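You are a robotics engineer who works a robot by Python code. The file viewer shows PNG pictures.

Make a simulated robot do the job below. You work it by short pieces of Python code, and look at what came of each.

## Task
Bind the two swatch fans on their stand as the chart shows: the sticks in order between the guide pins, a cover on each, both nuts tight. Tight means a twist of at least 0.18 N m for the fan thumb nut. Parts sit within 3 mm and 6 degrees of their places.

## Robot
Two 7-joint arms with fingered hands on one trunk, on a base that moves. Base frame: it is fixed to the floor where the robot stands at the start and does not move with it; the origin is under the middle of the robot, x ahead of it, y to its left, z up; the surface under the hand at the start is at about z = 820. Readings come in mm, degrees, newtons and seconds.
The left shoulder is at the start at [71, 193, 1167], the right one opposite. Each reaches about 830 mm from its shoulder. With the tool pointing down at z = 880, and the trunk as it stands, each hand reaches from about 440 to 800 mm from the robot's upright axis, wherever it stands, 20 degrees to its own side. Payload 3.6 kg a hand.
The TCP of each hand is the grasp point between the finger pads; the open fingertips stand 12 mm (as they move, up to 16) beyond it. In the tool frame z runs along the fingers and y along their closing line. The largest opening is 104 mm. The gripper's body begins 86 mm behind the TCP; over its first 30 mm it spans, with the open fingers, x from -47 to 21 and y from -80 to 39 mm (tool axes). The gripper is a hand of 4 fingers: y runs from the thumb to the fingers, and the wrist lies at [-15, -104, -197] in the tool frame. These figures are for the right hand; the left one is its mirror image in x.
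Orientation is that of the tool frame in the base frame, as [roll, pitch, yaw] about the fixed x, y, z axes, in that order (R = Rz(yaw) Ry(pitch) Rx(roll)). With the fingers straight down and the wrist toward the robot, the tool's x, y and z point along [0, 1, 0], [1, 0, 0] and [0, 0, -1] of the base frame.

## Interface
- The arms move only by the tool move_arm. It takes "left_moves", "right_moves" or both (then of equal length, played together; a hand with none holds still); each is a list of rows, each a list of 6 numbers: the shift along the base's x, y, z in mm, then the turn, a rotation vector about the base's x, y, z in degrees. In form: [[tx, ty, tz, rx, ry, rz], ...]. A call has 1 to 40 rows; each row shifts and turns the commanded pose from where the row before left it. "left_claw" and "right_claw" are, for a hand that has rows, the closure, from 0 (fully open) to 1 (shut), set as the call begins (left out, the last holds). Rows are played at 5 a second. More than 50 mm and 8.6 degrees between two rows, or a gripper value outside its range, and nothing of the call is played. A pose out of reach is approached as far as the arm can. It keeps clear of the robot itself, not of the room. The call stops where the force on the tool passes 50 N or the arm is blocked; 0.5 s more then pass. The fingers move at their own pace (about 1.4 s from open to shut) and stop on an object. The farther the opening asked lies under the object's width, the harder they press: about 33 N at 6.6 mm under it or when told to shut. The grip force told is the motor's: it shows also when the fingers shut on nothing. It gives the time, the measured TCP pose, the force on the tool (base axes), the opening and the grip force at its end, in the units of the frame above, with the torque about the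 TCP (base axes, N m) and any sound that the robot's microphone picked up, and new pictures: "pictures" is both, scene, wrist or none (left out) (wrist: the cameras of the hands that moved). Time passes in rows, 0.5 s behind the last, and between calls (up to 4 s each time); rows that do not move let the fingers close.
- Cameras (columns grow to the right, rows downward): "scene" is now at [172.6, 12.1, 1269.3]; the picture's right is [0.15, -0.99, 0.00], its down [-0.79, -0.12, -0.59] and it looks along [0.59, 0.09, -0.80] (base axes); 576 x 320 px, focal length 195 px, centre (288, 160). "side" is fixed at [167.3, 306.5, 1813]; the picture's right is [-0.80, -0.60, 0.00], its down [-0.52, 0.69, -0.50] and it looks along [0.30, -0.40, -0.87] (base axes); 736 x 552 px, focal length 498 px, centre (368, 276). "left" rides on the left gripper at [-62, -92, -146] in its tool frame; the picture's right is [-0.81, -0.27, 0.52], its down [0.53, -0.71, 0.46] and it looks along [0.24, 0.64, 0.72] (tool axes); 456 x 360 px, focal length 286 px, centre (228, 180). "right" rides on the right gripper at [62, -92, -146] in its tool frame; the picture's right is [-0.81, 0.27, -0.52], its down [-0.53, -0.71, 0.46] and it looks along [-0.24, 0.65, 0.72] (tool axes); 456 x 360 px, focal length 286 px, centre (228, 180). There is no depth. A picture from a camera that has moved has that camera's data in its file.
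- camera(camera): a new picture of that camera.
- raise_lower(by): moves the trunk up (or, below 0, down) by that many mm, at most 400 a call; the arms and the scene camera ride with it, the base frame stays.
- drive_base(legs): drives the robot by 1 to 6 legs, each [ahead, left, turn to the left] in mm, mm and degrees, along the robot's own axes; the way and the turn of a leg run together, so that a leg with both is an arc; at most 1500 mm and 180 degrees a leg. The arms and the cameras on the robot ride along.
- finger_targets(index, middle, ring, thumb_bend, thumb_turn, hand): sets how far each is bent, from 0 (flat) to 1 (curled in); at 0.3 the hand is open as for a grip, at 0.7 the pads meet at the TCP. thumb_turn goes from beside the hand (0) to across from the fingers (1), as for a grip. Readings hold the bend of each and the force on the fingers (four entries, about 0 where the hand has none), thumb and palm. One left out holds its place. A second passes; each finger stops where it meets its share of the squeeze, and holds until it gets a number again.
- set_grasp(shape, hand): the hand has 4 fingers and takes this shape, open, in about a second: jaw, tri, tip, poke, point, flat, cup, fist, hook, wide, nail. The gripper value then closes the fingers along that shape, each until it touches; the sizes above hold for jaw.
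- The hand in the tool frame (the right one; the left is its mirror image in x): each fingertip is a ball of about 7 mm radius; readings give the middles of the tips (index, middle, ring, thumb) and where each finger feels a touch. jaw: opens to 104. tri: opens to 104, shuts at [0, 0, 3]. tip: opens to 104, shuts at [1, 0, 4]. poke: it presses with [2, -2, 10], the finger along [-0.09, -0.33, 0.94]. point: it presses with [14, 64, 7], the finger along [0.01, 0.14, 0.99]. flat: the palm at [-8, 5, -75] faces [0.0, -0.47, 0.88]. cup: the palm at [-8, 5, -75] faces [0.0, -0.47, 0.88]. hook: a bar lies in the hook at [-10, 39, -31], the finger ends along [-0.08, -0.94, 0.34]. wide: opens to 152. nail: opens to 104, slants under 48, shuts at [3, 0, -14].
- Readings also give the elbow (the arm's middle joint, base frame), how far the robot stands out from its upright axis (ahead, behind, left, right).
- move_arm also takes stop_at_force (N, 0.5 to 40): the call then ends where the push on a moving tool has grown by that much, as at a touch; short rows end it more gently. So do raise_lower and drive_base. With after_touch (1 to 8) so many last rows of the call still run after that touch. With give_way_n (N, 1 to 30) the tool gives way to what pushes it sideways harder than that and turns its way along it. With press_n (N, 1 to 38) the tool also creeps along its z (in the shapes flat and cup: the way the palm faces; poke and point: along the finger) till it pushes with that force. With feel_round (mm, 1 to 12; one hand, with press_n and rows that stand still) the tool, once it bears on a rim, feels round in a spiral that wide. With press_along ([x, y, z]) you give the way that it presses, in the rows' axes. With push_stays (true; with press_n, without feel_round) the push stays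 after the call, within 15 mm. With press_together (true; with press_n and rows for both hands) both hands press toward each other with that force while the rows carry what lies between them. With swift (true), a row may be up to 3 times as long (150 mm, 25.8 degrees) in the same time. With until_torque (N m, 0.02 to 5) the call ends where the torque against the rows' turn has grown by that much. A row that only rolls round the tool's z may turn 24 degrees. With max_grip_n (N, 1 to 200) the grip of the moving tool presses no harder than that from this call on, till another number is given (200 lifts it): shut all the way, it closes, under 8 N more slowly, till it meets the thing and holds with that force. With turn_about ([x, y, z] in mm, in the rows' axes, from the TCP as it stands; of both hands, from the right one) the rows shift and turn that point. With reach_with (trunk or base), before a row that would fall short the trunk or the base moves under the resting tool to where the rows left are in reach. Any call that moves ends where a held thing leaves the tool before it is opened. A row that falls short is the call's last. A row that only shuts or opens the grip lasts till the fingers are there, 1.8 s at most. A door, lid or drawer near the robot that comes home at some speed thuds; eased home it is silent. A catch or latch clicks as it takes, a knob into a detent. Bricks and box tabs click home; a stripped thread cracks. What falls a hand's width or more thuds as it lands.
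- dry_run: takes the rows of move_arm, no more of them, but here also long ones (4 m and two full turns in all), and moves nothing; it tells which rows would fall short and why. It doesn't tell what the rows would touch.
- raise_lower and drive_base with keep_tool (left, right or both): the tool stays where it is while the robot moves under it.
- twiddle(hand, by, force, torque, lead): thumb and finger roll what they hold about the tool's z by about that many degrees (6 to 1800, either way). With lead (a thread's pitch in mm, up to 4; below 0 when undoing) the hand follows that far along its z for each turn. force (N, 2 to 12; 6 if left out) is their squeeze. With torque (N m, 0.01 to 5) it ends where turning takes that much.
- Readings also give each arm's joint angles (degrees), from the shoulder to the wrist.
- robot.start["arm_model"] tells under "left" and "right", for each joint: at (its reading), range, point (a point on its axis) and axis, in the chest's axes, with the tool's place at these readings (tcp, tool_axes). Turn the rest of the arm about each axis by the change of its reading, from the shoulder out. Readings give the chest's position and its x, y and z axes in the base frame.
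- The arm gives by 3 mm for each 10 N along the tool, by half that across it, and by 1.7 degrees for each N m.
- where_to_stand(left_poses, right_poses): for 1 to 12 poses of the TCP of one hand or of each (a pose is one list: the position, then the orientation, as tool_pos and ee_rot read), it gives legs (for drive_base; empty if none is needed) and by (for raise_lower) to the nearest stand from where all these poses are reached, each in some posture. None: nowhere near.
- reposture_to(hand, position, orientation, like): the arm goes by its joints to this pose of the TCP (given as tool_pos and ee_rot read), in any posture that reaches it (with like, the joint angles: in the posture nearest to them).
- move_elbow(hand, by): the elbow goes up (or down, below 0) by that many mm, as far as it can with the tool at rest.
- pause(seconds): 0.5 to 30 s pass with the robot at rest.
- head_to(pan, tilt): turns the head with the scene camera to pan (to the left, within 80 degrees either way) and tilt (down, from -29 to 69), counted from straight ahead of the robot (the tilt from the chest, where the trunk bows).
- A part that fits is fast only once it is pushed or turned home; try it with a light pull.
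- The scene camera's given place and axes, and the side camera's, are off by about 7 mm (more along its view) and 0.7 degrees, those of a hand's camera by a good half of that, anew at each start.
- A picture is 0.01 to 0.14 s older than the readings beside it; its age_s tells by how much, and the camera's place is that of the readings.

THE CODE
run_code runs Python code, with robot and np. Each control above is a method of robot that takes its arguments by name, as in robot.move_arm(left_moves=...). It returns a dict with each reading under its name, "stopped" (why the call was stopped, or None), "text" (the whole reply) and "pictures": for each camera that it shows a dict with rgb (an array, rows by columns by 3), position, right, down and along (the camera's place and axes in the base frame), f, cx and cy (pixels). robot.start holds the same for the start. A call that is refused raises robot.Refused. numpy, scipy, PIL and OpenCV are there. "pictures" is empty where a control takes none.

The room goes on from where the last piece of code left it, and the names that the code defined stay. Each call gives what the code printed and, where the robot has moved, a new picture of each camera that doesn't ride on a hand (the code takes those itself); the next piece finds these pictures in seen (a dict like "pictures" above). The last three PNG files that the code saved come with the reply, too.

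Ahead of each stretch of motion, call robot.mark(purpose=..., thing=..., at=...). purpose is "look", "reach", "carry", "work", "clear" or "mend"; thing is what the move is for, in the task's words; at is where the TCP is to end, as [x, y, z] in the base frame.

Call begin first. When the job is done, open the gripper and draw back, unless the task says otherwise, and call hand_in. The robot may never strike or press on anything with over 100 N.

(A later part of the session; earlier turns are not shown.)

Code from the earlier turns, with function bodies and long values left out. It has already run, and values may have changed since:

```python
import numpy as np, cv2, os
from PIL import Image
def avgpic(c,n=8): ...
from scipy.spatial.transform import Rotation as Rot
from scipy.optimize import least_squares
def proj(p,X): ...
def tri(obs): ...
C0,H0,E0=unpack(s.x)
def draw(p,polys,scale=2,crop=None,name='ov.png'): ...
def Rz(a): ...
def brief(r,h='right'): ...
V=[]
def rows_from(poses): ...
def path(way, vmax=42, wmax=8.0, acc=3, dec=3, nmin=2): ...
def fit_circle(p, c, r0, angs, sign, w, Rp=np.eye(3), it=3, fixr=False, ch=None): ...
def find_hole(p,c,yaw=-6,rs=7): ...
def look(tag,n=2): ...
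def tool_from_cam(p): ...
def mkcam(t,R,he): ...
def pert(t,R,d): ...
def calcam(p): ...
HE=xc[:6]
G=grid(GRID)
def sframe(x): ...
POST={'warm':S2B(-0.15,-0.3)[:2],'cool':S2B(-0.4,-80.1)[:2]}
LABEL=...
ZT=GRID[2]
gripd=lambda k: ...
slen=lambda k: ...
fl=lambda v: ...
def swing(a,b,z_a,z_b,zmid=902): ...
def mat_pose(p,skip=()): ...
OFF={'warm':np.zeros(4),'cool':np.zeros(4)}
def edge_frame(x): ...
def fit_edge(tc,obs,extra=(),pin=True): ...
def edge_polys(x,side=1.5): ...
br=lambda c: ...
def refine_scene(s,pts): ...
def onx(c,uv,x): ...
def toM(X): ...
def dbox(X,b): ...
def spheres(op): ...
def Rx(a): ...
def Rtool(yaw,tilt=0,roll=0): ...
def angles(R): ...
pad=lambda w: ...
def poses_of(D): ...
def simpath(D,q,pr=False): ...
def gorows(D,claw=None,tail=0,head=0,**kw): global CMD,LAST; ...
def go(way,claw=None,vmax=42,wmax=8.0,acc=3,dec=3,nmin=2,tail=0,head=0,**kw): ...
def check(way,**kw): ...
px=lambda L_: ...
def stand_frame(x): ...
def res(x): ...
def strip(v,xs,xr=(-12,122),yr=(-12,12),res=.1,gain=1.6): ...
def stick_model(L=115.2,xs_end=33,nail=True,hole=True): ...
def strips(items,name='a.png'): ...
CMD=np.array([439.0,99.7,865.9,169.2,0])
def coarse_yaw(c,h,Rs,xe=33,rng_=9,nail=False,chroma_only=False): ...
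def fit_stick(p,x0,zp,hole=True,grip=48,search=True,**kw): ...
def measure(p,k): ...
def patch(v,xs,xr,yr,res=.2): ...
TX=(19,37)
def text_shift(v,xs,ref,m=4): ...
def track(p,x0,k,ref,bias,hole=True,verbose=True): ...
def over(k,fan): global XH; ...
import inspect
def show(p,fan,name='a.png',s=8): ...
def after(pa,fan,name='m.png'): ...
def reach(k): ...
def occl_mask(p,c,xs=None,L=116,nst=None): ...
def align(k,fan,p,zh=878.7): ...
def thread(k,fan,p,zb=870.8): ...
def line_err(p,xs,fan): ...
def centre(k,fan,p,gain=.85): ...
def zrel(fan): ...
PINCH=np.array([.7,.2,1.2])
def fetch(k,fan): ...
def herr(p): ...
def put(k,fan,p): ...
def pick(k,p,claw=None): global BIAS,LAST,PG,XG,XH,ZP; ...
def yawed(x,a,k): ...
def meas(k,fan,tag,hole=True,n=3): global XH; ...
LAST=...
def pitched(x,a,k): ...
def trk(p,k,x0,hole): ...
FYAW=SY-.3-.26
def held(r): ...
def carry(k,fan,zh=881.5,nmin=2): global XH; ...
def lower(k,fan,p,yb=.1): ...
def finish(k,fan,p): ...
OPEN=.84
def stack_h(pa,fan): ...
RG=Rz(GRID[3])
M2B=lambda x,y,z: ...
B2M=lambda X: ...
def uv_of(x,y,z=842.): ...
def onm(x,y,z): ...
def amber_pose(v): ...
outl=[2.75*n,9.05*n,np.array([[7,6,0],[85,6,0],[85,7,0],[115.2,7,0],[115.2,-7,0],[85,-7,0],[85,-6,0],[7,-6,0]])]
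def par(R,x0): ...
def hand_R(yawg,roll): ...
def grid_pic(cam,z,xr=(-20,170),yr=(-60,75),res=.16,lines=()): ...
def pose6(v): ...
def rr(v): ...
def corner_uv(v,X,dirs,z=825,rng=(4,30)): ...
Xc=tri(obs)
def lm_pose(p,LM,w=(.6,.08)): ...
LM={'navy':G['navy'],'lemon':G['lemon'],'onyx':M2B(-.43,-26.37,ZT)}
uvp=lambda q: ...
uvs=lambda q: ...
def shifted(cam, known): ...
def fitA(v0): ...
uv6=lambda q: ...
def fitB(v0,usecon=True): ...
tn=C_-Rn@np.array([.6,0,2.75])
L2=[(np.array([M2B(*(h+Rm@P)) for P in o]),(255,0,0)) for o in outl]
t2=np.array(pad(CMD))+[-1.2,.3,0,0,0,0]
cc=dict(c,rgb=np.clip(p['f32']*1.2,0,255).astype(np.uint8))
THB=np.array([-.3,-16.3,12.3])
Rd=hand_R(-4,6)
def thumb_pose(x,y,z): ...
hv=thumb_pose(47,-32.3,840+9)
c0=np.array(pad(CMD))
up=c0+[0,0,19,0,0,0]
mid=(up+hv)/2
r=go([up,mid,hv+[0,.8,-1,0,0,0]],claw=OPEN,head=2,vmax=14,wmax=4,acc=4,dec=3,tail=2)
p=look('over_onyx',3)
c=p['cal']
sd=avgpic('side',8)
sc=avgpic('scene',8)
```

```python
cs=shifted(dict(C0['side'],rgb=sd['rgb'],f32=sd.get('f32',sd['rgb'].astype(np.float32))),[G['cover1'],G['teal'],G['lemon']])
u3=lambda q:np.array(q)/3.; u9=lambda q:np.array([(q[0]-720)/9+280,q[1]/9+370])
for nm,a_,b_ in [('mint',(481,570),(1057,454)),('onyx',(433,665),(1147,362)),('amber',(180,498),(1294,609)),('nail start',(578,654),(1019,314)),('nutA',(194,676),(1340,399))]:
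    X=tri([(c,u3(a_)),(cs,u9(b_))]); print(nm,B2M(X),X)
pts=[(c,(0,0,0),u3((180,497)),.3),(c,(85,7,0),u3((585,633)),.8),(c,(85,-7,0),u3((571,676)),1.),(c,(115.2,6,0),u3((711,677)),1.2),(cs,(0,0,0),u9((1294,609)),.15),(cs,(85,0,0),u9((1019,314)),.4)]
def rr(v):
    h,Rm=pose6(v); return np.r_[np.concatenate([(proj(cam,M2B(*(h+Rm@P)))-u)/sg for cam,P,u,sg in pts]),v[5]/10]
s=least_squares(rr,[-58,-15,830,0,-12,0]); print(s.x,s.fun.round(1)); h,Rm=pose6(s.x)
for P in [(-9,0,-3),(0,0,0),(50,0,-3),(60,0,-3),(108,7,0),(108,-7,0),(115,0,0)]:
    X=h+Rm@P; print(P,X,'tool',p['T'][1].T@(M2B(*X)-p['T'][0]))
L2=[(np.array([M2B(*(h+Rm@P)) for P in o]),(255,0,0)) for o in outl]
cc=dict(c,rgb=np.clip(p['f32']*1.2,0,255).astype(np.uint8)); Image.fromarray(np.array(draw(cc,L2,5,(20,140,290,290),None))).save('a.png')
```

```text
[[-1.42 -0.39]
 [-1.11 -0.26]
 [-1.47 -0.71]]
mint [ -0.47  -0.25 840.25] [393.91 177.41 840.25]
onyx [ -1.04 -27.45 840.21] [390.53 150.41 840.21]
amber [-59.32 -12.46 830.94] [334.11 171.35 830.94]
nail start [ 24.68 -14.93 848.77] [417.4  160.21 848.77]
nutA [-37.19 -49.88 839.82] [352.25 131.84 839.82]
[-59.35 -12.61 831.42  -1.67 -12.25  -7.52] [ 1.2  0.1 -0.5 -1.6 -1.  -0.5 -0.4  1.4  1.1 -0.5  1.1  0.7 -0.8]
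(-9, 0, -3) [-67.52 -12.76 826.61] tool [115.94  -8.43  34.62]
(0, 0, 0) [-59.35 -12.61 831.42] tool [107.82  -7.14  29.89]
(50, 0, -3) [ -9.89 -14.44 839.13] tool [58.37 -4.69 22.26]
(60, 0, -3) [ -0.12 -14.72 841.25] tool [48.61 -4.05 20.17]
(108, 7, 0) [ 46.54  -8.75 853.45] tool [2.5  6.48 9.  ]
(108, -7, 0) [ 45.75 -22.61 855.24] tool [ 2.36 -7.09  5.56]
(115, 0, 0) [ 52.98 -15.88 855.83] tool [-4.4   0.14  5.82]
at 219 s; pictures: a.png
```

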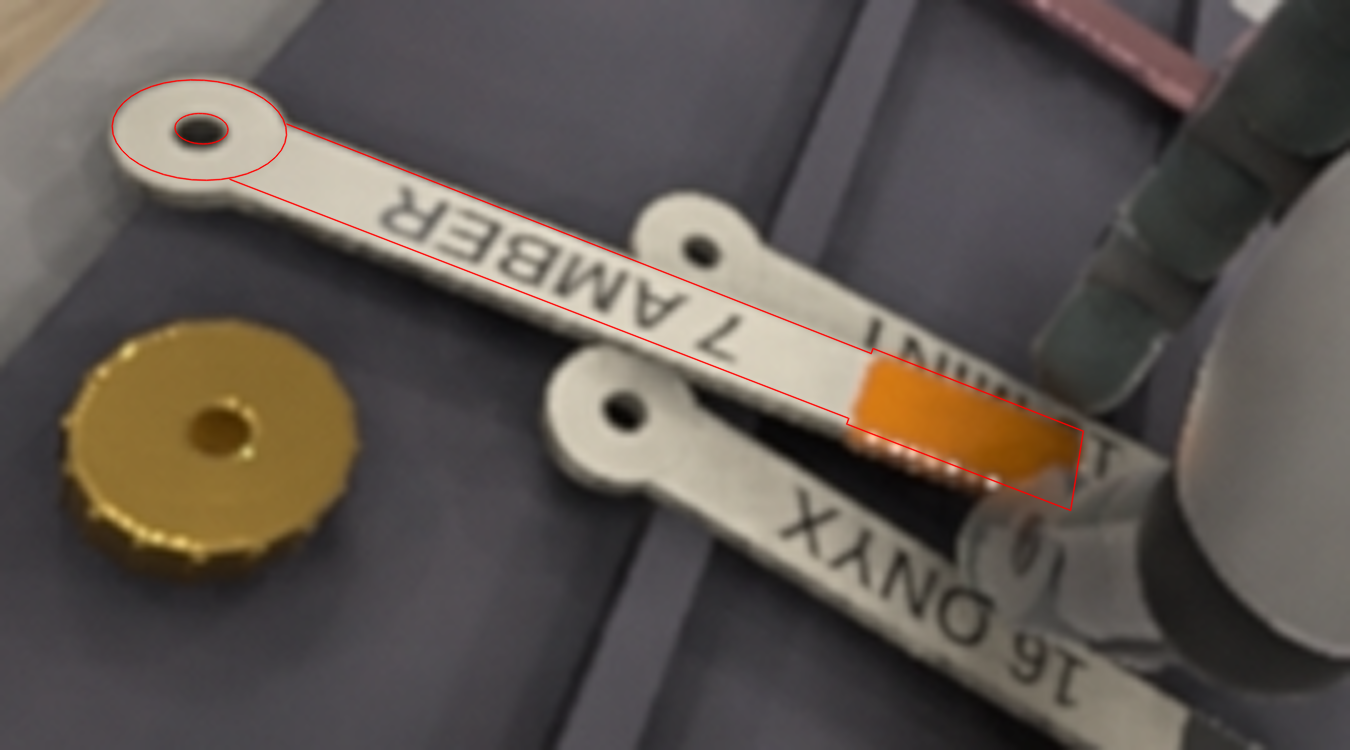

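```python
VA=s.x.copy(); h,Rm=pose6(VA); g_=h+Rm@[38.5,0,0]; print(g_,M2B(*g_))
print([ (j['range']) for j in robot.start['arm_model']['right']['joints']] if 'joints' in robot.start['arm_model']['right'] else robot.start['arm_model']['right'])
for tl in (0,-6,-12,6):
    Rn=RG@Rz(-1.7)@Rot.from_euler('y',tl,degrees=True).as_matrix()@Rtool(180); tn=M2B(*g_)-Rn@PINCH; pr=par(Rn,[172,0,0])
    hv=np.r_[tn+[0,0,24],pr]; up=np.array(pad(CMD))+[0,0,8,0,0,0]
    D=path([pad(CMD),up,hv,np.r_[tn,pr]]); tx=robot.dry_run(right_moves=rows_from(poses_of(D)))['text'].split('\n')[0]; o=simpath(D,LAST['right_joint angles'])
    print(tl,pr,tx,o[-1])
```

```text
[-21.74 -13.7  839.59] [371.36 166.23 839.59]
{'at': [104.47, 39.22, -53.82, 114.05, -124.91, 102.94, -121.76], 'range': [[-66.0, 170.0], [-23.0, 147.0], [-147.0, 147.0], [2.0, 144.0], [-164.0, 164.0], [-115.0, 115.0], [-172.0, 172.0]], 'point': [[20.0, -124.6, 0.0], [20.0, -192.6, 0.0], [90.2, -251.8, 18.1], [264.2, -371.7, 80.8], [289.3, -304.7, 145.8], [291.4, -142.4, 255.4], [341.4, -142.4, 232.4]], 'axis': [[0.0, -1.0, 0.0], [0.2499, 0.0, -0.9683], [0.7501, -0.6323, 0.1936], [-0.5631, -0.4573, 0.6883], [0.0109, 0.8287, 0.5595], [-0.3554, 0.5263, -0.7725], [0.9085, 0.0, -0.4179]], 'slides': [False, False, False, False, False, False, False], 'tcp': [476.9, -127.4, 131.2], 'tool_axes': [[-0.0001, 1.0, -0.0002], [0.8805, 0.0002, 0.474], [0.474, -0.0001, -0.8805]]}
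0 [172.36  -0.    -0.  ] every row is in reach (array([ 117.47,   43.74, -116.71,  127.41,   35.63,  -48.34,   67.34]), np.float64(289.86056564184616), True, array([ 522.34, -161.23, 1149.5 ]))
-6 [172.36  -6.    -0.  ] every row is in reach (array([ 117.12,   40.83, -116.76,  129.22,   31.54,  -56.07,   69.21]), np.float64(304.81529321482117), True, array([ 520.79, -145.5 , 1147.81]))
-12 [172.36 -12.    -0.  ] every row is in reach (array([ 116.74,   37.44, -117.2 ,  130.54,   28.2 ,  -63.79,   70.48]), np.float64(322.3536173553121), True, array([ 517.97, -127.35, 1145.64]))
6 [172.36   6.     0.  ] every row is in reach (array([ 117.91,   46.06, -117.22,  125.15,   40.73,  -40.62,   64.68]), np.float64(278.04334403824146), True, array([ 523.01, -173.95, 1151.19]))
at 219 s; pictures: scene, side
```

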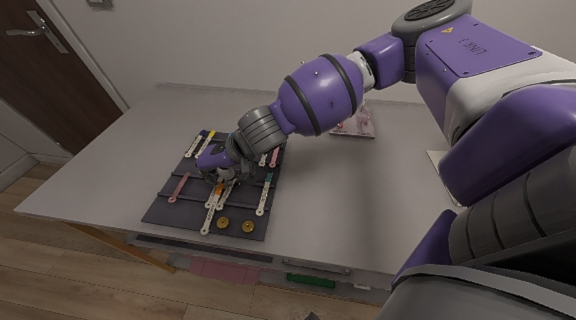

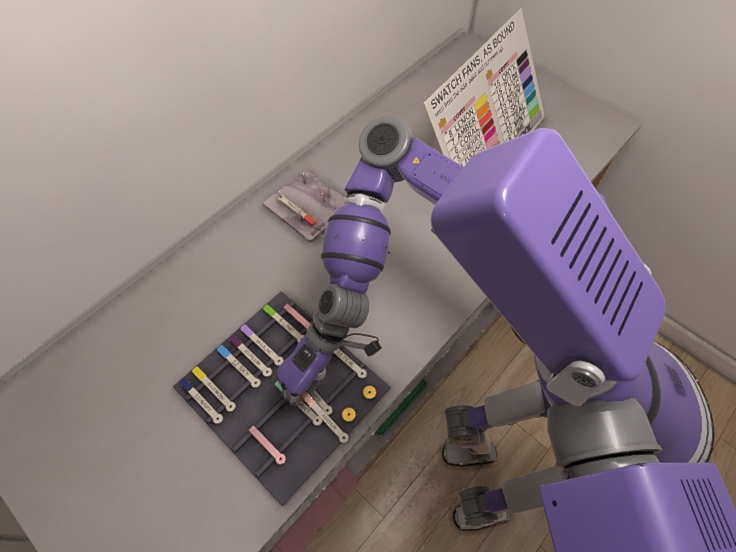

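```python
Rn=RG@Rz(-1.7)@Rot.from_euler('y',-12,degrees=True).as_matrix()@Rtool(180); tn=M2B(*g_)-Rn@PINCH; pr=par(Rn,[172,0,0])
hv=np.r_[tn-Rn[:,2]*22,pr]; c0=np.array(pad(CMD)); up=c0+[0,0,11,0,0,0]; mid=(up+hv)/2; mid[2]=874
robot.mark(purpose='mend',thing=LABEL['amber'],at=fl(tn))
r=go([up,mid,hv+[-.5,.3,0,0,0,0]],claw=.76,head=2,vmax=14,wmax=4,acc=4,dec=3,tail=2); brief(r)
p=look('hover_amber4',3); mat_pose(p); c=p['cal']; print(CMD[:3]-p['T'][0], r['right_tool_pos'], tool_from_cam(p)[0])
cc=dict(c,rgb=np.clip(p['f32']*1.3,0,255).astype(np.uint8)); Image.fromarray(np.array(draw(cc,L2,3,(0,0,456,360),None))).save('a.png')
sd=avgpic('side',8)
```

```text
t 222.2 stop None pos [367.8, 167.5, 862.0] rot [179.4, 11.9, 172.3] F [0.8, 0.2, 0.2] w 23.4 g 0.0
  q [118.1, 38.5, -114.5, 132.9, 30.9, -65.4, 69.1] elb [516.4, -132.8, 1151.3] tips [[0.0, 19.4, 3.2], [-8.9, -3.0, -46.9], [-25.1, -6.7, -56.4], [-0.2, -19.9, 3.0]] ff [0.0, 0.0, 0.0, 0.0, 0.0, 0.1]
mat fit [0. 0. 0. 0. 0. 0.] n 0 off: {}
[-0.97 -0.05  0.58] [367.8, 167.5, 862.0] [366.45 165.26 861.62]
side noise 0.70266706
at 222 s; pictures: scene, side, a.png
```

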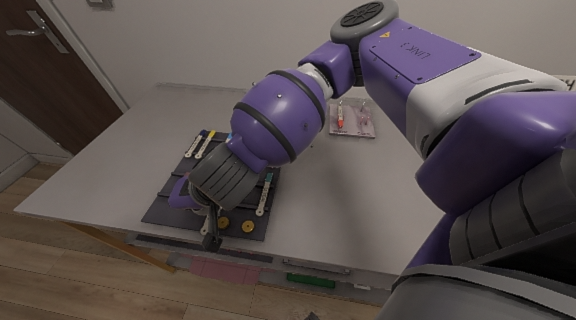

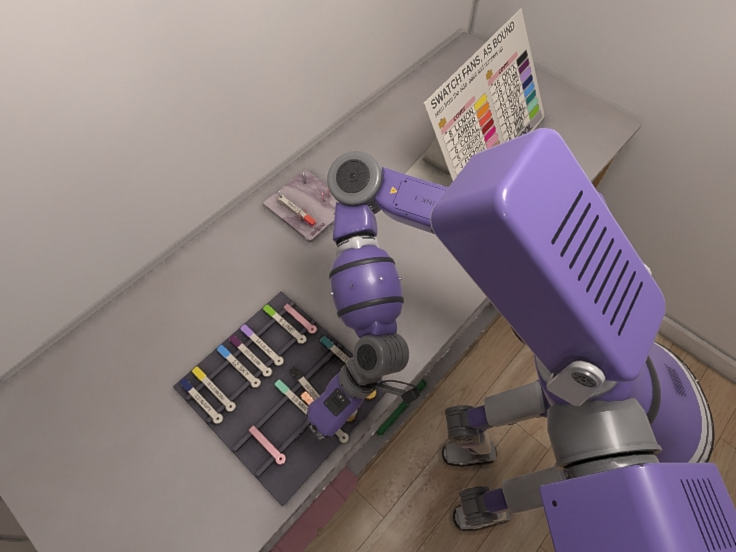

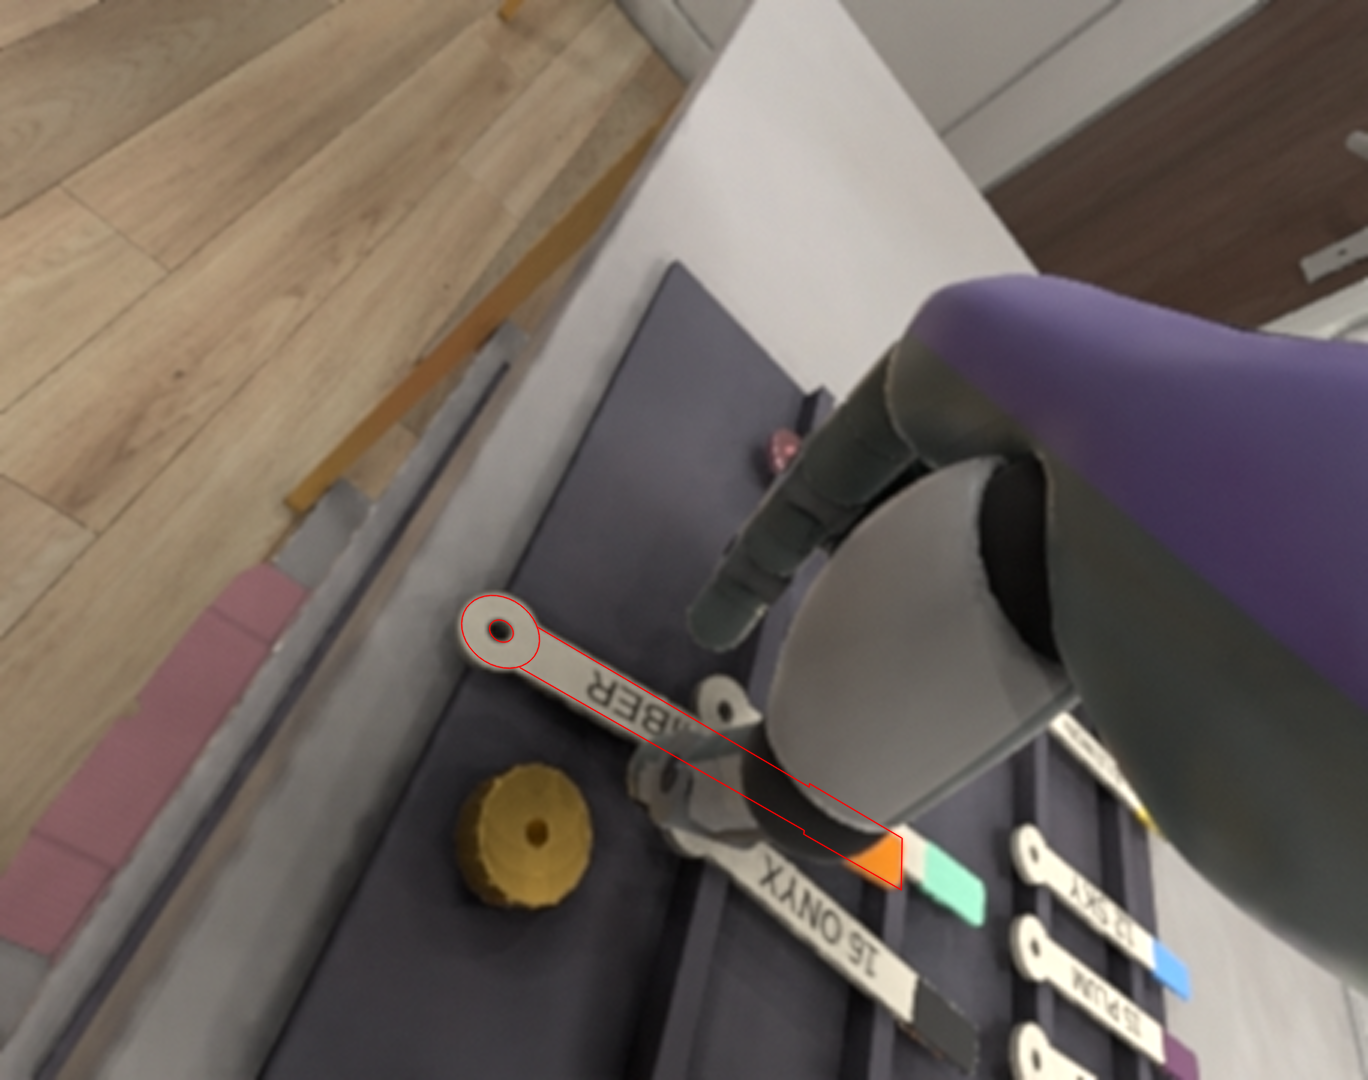

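```python
pA=[v for v in V if v['tag']=='over_onyx'][-1]; cA=pA['cal']; cB=p['cal']; t0,R0=p['T']
def hole_uv(c_,X,r=2.75):
    ci,ri,ei=fit_circle(c_,X,r,np.arange(0,360,15.),1,1.8); return proj(c_,ci)
def corner_uv2(c_):
    return corner_uv({'cal':c_},Xc,[((1,0),(0,1)),((0,-1),(-1,0))],rng=(4,40))
lm=[(Xc,corner_uv2(cB),.3)]
for k in ('plum','lilac'):
    co,ro,eo,ci,ri,ei=find_hole(cB,G[k],rs=3); print(k,ro,eo,(co-G[k])[:2],(ci-G[k])[:2]); 
    if k=='plum': lm.append((G[k],proj(cB,(co+ci)/2),.4))
Xm=M2B(-.3,-.3,ZT); lm.append((Xm,np.array([725,710])/3,.5)); lm.append((np.array([352.25,131.84,839.82]),np.array([537,832])/3,.8))
def res(d):
    cc=mkcam(*pert(t0,R0,d),HE); return np.r_[np.concatenate([(proj(cc,X)-u)/sg for X,u,sg in lm]),d[:3]/.5,d[3:]/.08]
s_=least_squares(res,np.zeros(6)); print(s_.x,s_.fun.round(1)); p['T']=pert(t0,R0,s_.x); p['cal']=cB=dict(p,**mkcam(*p['T'],HE))
pts=[(cA,(0,0,0),u3((180,497)),.4),(cA,(85,7,0),u3((585,633)),.8),(cA,(85,-7,0),u3((571,676)),1.),(cA,(115.2,6,0),u3((711,677)),1.2),(cs,(0,0,0),u9((1294,609)),.2),(cs,(85,0,0),u9((1019,314)),.4),
     (cB,(0,0,0),u3((501,629)),.4),(cB,(115.2,-6.5,0),u3((901,886)),1.),(cB,(115.2,6,0),u3((902,841)),1.2)]
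def rr(v):
    h,Rm=pose6(v); return np.r_[np.concatenate([(proj(cam,M2B(*(h+Rm@P)))-u)/sg for cam,P,u,sg in pts]),v[5]/4]
s=least_squares(rr,VA); print(s.x,s.fun.round(1)); h,Rm=pose6(s.x)
for P in [(0,0,-3),(38.5,0,0),(55,6,-3),(57,-6,-3)]: print(P,h+Rm@P)
```

```text
plum 9.420113597264562 0.11647573381667288 [-1.36 -0.03] [-1.23 -0.19]
lilac 9.515253733543945 0.08120917484987314 [-1.11  0.01] [-1.12  0.08]
[ 0.51 -0.32 -0.11 -0.04 -0.05  0.01] [-0.2  0.7  0.9 -0.6 -0.6  0.8  0.3 -0.3  1.  -0.6 -0.2 -0.5 -0.6  0.1]
[-59.25 -12.71 831.57  -1.65 -12.21  -4.69] [ 1.1  0.2 -0.1 -1.9 -1.  -0.  -0.1  1.2  0.8 -0.8  1.   0.5 -0.1 -0.2 -0.4  0.3  0.1 -0.3 -1.2]
(0, 0, -3) [-58.63 -12.98 828.65]
(38.5, 0, 0) [-21.64 -13.8  839.71]
(55, 6, -3) [ -4.62  -8.55 839.8 ]
(57, -6, -3) [ -3.22 -20.56 841.19]
at 222 s; pictures: none, as the robot has not moved
```

```python
VA=s.x.copy(); g_=h+Rm@[38.5,0,0]; tn=M2B(*g_)-Rn@np.array([.7,.2,.9]); off=CMD[:3]-p['T'][0]; print(off)
t2=np.r_[tn+off+[0,.4,-.3],CMD[3:]]; a_=t2.copy(); a_[:3]-=Rn[:,2]*14
r=go([a_,t2],claw=.832,vmax=4,acc=2,dec=3,tail=1,stop_at_force=2); brief(r); print(r.get('right_touch'))
def pose_lm(p):
    cB=calcam(p); t0,R0=p['T']; lm=[(Xc,corner_uv2(cB),.3)]
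    for k in ('plum','lilac'):
        u=proj(cB,G[k])
        if 15<u[1]<345:
            co,ro,eo,ci,ri,ei=find_hole(cB,G[k],rs=3)
            if abs(ro-9.4)<.4 and eo<.2: lm.append((G[k],proj(cB,(co+ci)/2),.4))
    Xn=np.array([352.25,131.84,839.82]); lm.append((Xn,hole_uv(cB,Xn,2.6),.9))
    def res(d):
        cc=mkcam(*pert(t0,R0,d),HE); return np.r_[np.concatenate([(proj(cc,X)-u)/sg for X,u,sg in lm]),d[:3]/.5,d[3:]/.08]
    s_=least_squares(res,np.zeros(6)); print(s_.x,s_.fun.round(1)); p['T']=pert(t0,R0,s_.x); p['cal']=dict(p,**mkcam(*p['T'],HE)); return p['cal']
p=look('at_amber4',3); c=pose_lm(p); print('err',tn-p['T'][0],r['right_tool_pos'],tool_from_cam(p)[0],'stick top in tool',p['T'][1].T@(M2B(*g_)-p['T'][0]))
L2=[(np.array([M2B(*(h+Rm@P)) for P in o]),(255,0,0)) for o in outl]
cc=dict(c,rgb=np.clip(p['f32']*1.5,0,255).astype(np.uint8)); Image.fromarray(np.array(draw(cc,L2,5,(120,150,350,330),None))).save('a.png')
```

```text
[-1.47  0.28  0.69]
t 224.0 stop None pos [371.2, 166.1, 839.3] rot [179.4, 11.9, 172.3] F [0.5, -0.3, 0.0] w 17.4 g 0.0
  q [116.1, 38.3, -116.5, 130.9, 27.3, -63.8, 70.0] elb [516.2, -131.3, 1140.3] tips [[0.7, 15.6, 4.3], [-8.9, -3.0, -46.9], [-25.0, -7.3, -55.4], [0.5, -17.0, 2.6]] ff [0.0, 0.0, 0.1, 0.0, 0.0, 0.1]
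None
[ 0.7   0.06  0.44 -0.04 -0.06 -0.03] [-0.   0.8  1.1 -0.2  0.2 -0.7  1.4  0.1  0.9 -0.5 -0.8 -0.4]
err [ 0.16 -0.32  1.09] [371.2, 166.1, 839.3] [369.75 165.32 839.07] stick top in tool [ 0.28 -0.09 -0.12]
at 224 s; pictures: scene, side, a.png
```

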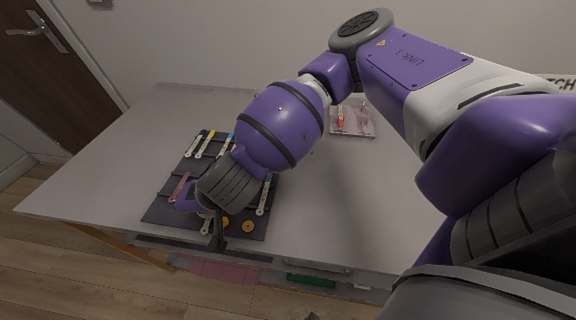

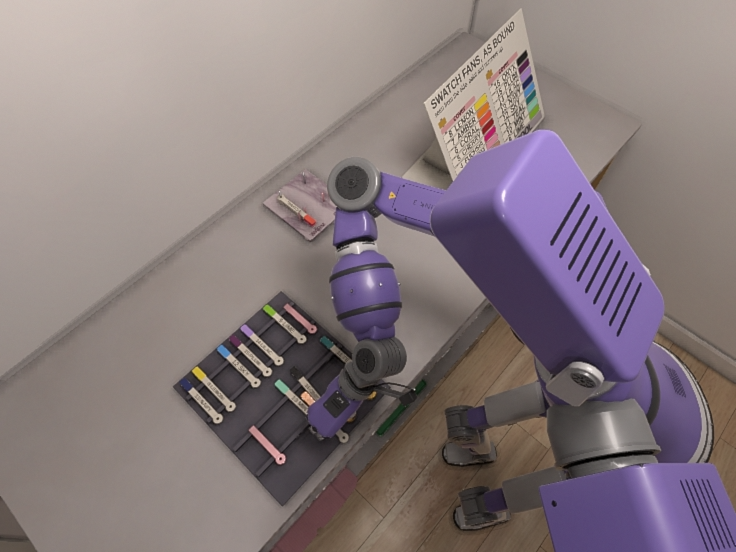

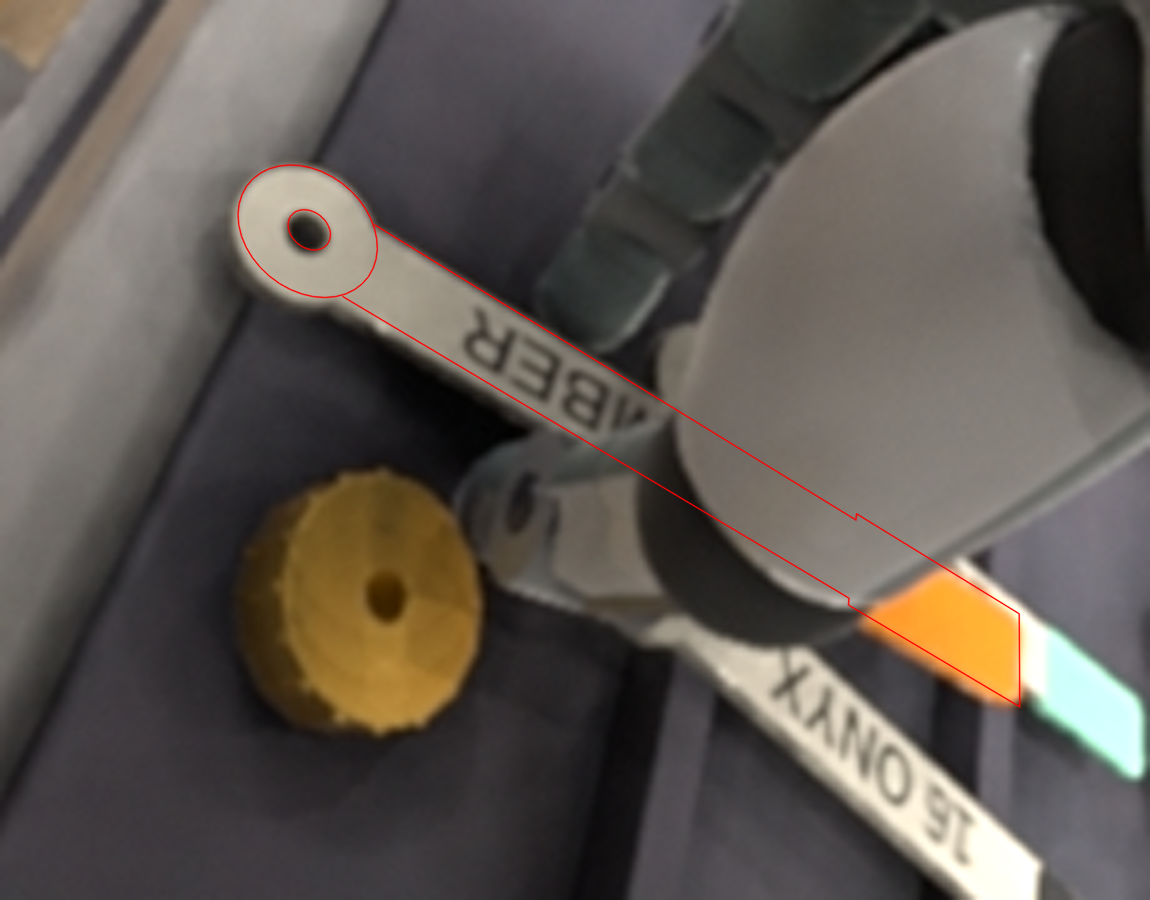

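```python
r=go([np.array(pad(CMD))+[-.2,0,1.0,0,0,0]],nmin=1,acc=1,dec=1,tail=0)
r=robot.move_arm(right_moves=[[0]*6],right_claw=1.0,max_grip_n=7); LAST=r; brief(r); print(r.get('right_touch'),r.get('right_mean force'))
q=look('grip_amber4',3); c=pose_lm(q); zt=q['T'][1].T@(M2B(*g_)-q['T'][0]); print('stick top in tool',zt,r['right_tool_pos'],tool_from_cam(q)[0])
ZP=zt[2]; XH=fit_stick(q,[39,-.3,ZP,0,0,0],ZP,L=slen('amber'),nail=True,sp=.3,grip=38.5); XG=XH.copy(); PG=q; strips([(PG,XG)])
```

```text
t 225.8 stop None pos [370.9, 167.4, 841.3] rot [179.4, 11.9, 172.3] F [-0.1, -0.4, 0.2] w 8.0 g 7.1
  q [116.2, 38.3, -116.4, 131.0, 27.5, -63.9, 70.0] elb [517.4, -131.8, 1140.2] tips [[0.7, 12.0, 4.0], [-7.7, -3.7, -53.4], [-24.6, -6.8, -61.3], [0.4, -10.3, 3.0]] ff [7.3, 0.0, 0.0, 0.0, 7.4, 0.1]
[[1.3, 7.0, 3.8], None, None, [0.1, -5.2, 3.8]] [-0.05, 0.02, -0.15]
[ 0.49 -0.11 -0.12 -0.05 -0.04 -0.02] [-0.2  0.9  0.7 -0.2 -0.  -0.5  1.  -0.2 -0.2 -0.6 -0.5 -0.3]
stick top in tool [ 0.29 -0.32  1.3 ] [370.9, 167.4, 841.3] [370.1  164.42 840.99]
stick [38.74 -1.06  0.51  3.1   1.21  0.11] hole -0.02/0.03 disc 0.09/0.07 far 0.04/0.04 end -0.15/0.06 nside 0.02/0.09
at 226 s; pictures: scene, side, a.png
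```

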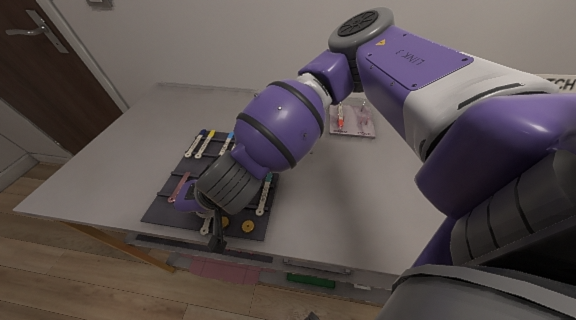

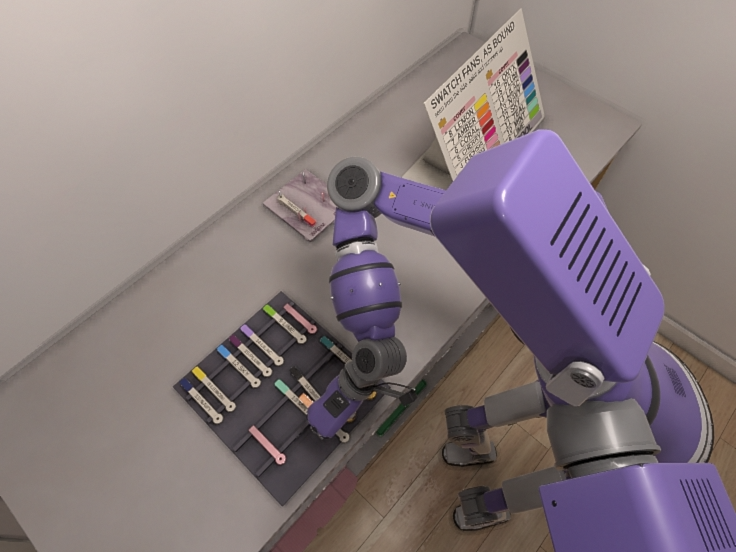

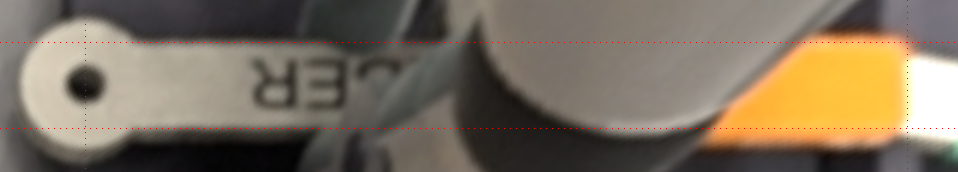

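```python
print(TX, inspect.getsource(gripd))
TX0=TX; TX=(23,32)
GD={'amber':38}
def gripd(k): return GD.get(k,40 if k.startswith('cover') else 48)
BIAS={'disc':-.05,'far':-.25,'end':-.45,'nside':-.13}
robot.mark(purpose='carry',thing=LABEL['amber'],at=fl([772,-183,856]))
r=go([np.array(pad(CMD))+[1,0,14,0,0,0]],vmax=6,acc=3,dec=1,tail=0); brief(r); print(r.get('right_touch'))
p=look('lift_amber',2); XH=trk(p,'amber',XH,True); strips([(p,XH)])
```

```text
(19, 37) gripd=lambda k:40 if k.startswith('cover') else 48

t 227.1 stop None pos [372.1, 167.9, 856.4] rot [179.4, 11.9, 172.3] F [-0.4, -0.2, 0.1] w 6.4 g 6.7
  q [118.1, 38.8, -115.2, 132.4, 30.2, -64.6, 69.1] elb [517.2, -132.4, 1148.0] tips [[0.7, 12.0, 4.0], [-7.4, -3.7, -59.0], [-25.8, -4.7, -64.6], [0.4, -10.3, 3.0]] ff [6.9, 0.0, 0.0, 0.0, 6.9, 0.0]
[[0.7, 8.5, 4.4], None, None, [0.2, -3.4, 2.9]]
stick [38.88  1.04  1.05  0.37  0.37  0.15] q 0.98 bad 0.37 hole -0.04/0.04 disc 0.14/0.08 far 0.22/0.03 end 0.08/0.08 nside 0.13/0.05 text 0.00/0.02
at 227 s; pictures: scene, side, a.png
```

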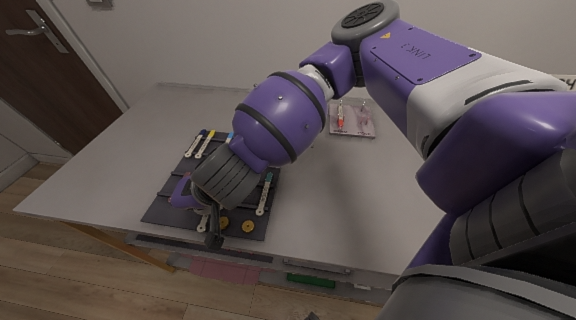

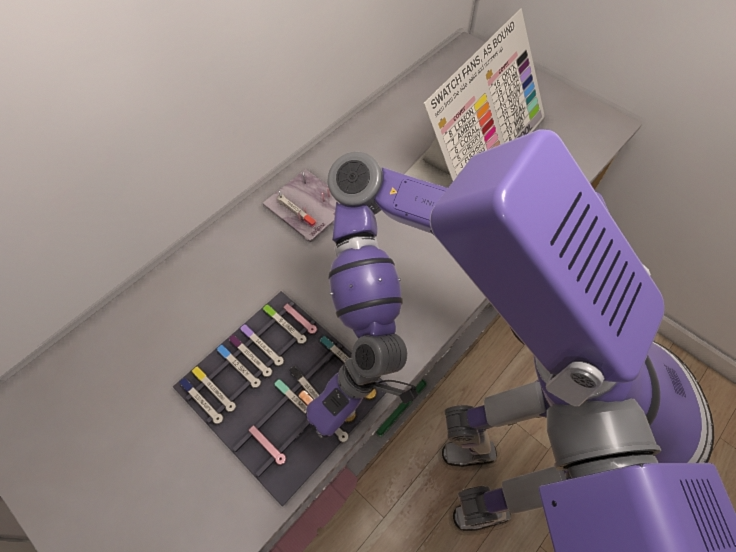

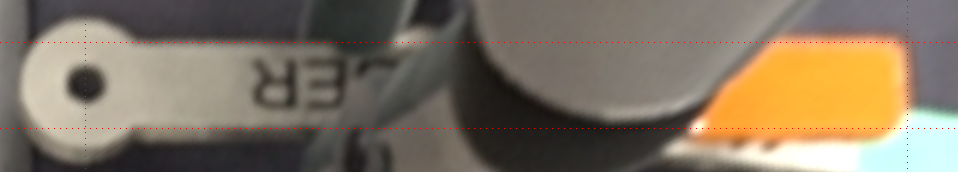

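```python
k,fan='amber','warm'
h,Rs=sframe(XH); yw=FYAW-XH[3]; t=np.r_[POST[fan],882.5-1.5]-Rtool(yw)@(h-1.5*Rs[:,2]); hv=np.r_[np.r_[t,yw]+OFF[fan],0]
W=swing(CMD[:5],hv,890,900); W[0][4]=-6
way=W+[list(hv)]; o=check(way); print(o[-1],min(x[1] for x in o))
r=go(way,acc=4,dec=6,tail=2); brief(r); assert not r['stopped'] and held(r)
p=meas(k,fan,'over'); show(p,fan)
```

```text
(array([ 114.44,   53.67, -104.28,   47.1 ,   72.75, -100.68,  131.77]), np.float64(239.54887184757226), True, array([ 521.15, -213.75, 1144.97])) 175.3630080986876
t 233.0 stop None pos [772.8, -180.1, 881.9] rot [179.2, 0.1, -5.5] F [-0.9, -0.4, -0.2] w 6.4 g 7.0
  q [113.4, 52.5, -102.9, 45.0, 71.4, -101.2, 130.6] elb [520.6, -206.5, 1144.6] tips [[0.7, 12.0, 4.0], [-7.4, -3.7, -59.0], [-25.8, -4.7, -64.6], [0.4, -10.3, 3.0]] ff [6.8, 0.0, 0.1, 0.1, 6.9, 0.1]
stick [39.2   1.23  0.27  0.24  1.54 -0.2 ] q 0.95 bad 0.56 hole 0.03/0.07 disc -0.10/0.18 far -0.20/0.05 end -0.04/0.08 nside 0.16/0.07 text 0.03/0.00
stand fit [ 0.03 -0.38  0.14  0.16  0.06 -0.03] n 6400 ncc 0.950
hole x,y 0.94 1.64 h 47.9 | at pins y 1.18 h 46.1
t 233.0 cmd-true [-1.33 -0.86  0.08 -0.06] F [-0.07, -0.13, 0.02] w 6.4 ff 6.8
at 233 s; pictures: scene, side, a.png
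```

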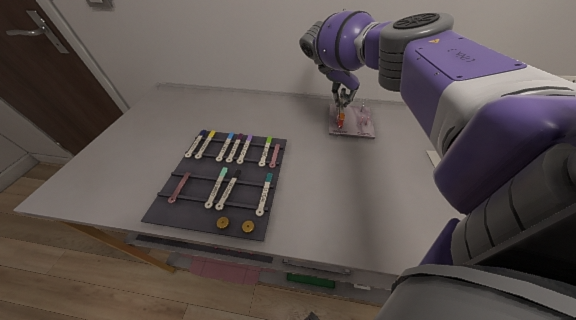

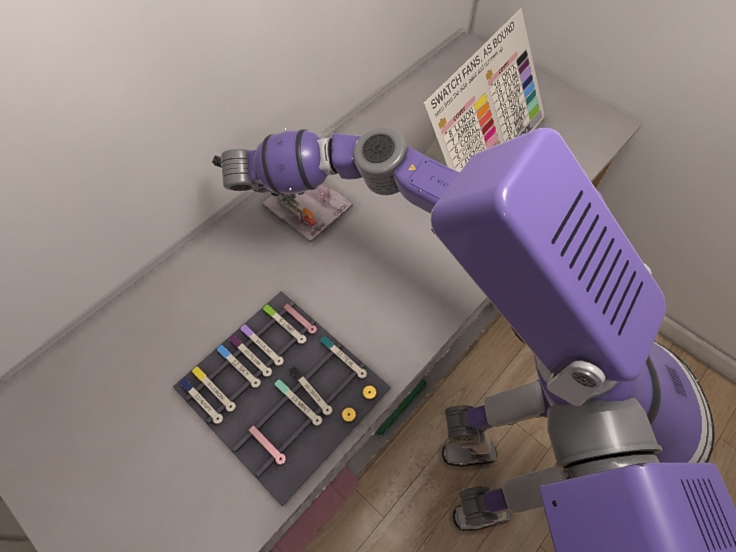

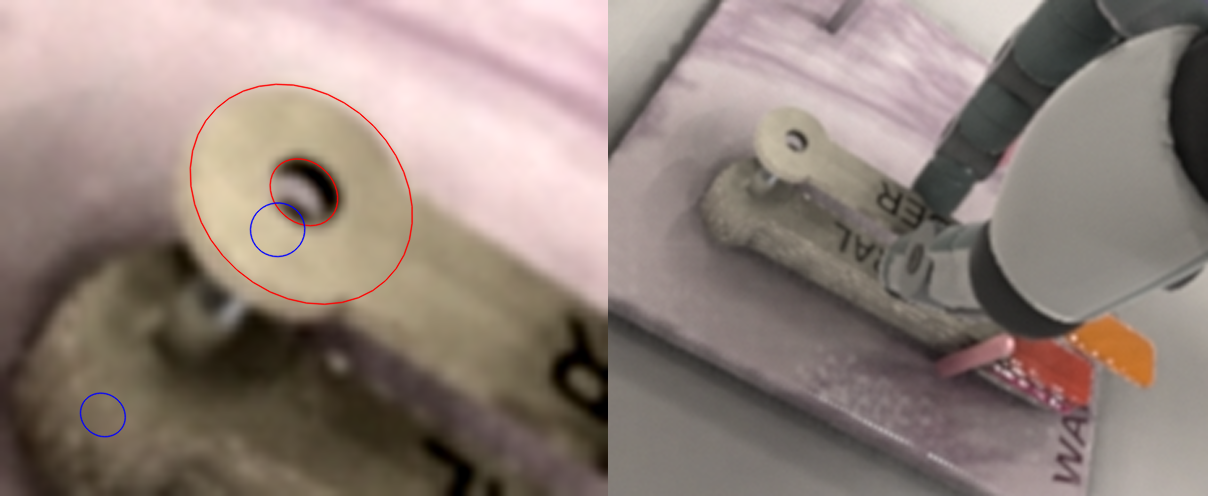

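```python
def put(k,fan,p):
    assert p['ncc']>.85
    if herr(p)>.5 or abs(p['E'][1][1])>.9 or p['E'][0][2]>48.5: p=align(k,fan,p)
    if herr(p)>1.35: p=align(k,fan,p,878.2)
    show(p,fan); assert herr(p)<1.5; pit=XH[4]
    p=thread(k,fan,p,870.8+np.clip(XH[4]-.5,0,1.5)*1.2); show(p,fan)
    assert herr(p)<1.4 and abs(XH[4]-pit)<3 and p['E'][0][2]<41.5, 'not on the post?'
    return finish(k,fan,p)
pa=put('amber','warm',p)
```

```text
corr [-1.06 -1.31 -2.68 -0.35  0.  ]
stick [39.19  1.24  0.26  0.22  1.54 -0.21] q 0.96 bad 0.59 hole 0.03/0.07 disc -0.12/0.17 far -0.21/0.04 end -0.03/0.13 nside 0.19/0.05 text 0.03/0.00
stand fit [ 0.32 -0.23  0.42  0.13 -0.   -0.05] n 6482 ncc 0.954
hole x,y 0.18 -0.39 h 45.8 | at pins y -0.24 h 43.8
t 234.1 cmd-true [-1.48 -0.53 -0.41  0.04] F [-0.1, 0.02, 0.05] w 6.4 ff 6.8
corr [-0.15  0.33 -7.21  0.12  0.  ]
stick [39.14  1.16 -0.25  0.33  2.32 -0.1 ] q 0.95 bad 0.41 disc -0.02/0.23 far -0.26/0.06 end -0.09/0.13 nside 0.13/0.07 text 0.03/0.01
stand fit [-0.32  0.13 -0.14  0.16  0.03 -0.03] n 6432 ncc 0.943
hole x,y -0.45 -0.34 h 39.0 | at pins y -0.38 h 36.1
t 235.6 cmd-true [-1.03 -0.21 -0.35  0.13] F [0.33, 0.5, -0.05] w 6.4 ff 6.8
corr [ 0.34  0.29 -1.   -0.02  0.  ]
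STOPPED stopped in row 11 (right hand): the force on the tool changed by as much as was asked; the commanded pose now lies on the row's line, as far along as the tool got
t 238.5 stop stopped in row 11 (right hand): the force on the tool changed by as much as was asked; the commanded pose now lies on the row's line, as far along as the tool got pos [772.5, -180.2, 855.6] rot [179.2, 0.1, -6.0] F [-0.3, 0.5, 1.2] w 6.3 g 6.6
  q [109.8, 51.0, -101.9, 42.0, 71.6, -98.5, 130.9] elb [521.7, -200.8, 1128.4] tips [[0.7, 12.0, 4.0], [-7.4, -3.7, -59.0], [-25.8, -4.7, -64.6], [0.0, -8.1, 3.4]] ff [6.7, 0.0, 0.1, 0.1, 6.7, 0.0]
stick [39.03  1.48  1.44  0.31 -0.23  0.05] q 0.97 bad 0.43 disc 0.14/0.18 far 0.14/0.12 end -0.00/0.11 nside -0.05/0.07 text 0.00/0.02
stand fit [-0.37 -0.72  0.61  0.23  0.08 -0.06] n 6121 ncc 0.938
hole x,y 0.27 -0.26 h 21.3 | at pins y -0.16 h 21.8
t 238.5 cmd-true [-1.18  0.01 -0.63  0.16] F None w 6.3 ff 6.7
stand fit [-0.08  0.48  0.59  0.14  0.07 -0.02] n 6507 ncc 0.951
t 240.8 stop None pos [771.1, -181.2, 891.3] rot [179.2, 0.1, -6.0] F [-1.3, -0.2, -0.3] w 14.9 g 0.1
  q [113.9, 53.5, -101.0, 46.4, 70.0, -103.0, 130.9] elb [522.6, -210.4, 1146.3] tips [[1.0, 14.9, 3.4], [-8.7, -4.8, -46.9], [-25.5, -7.4, -55.7], [0.6, -16.0, 2.8]] ff [0.0, 0.0, 0.0, 0.0, 0.0, 0.0]
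at 241 s; pictures: scene, side, a.png, m.png
```

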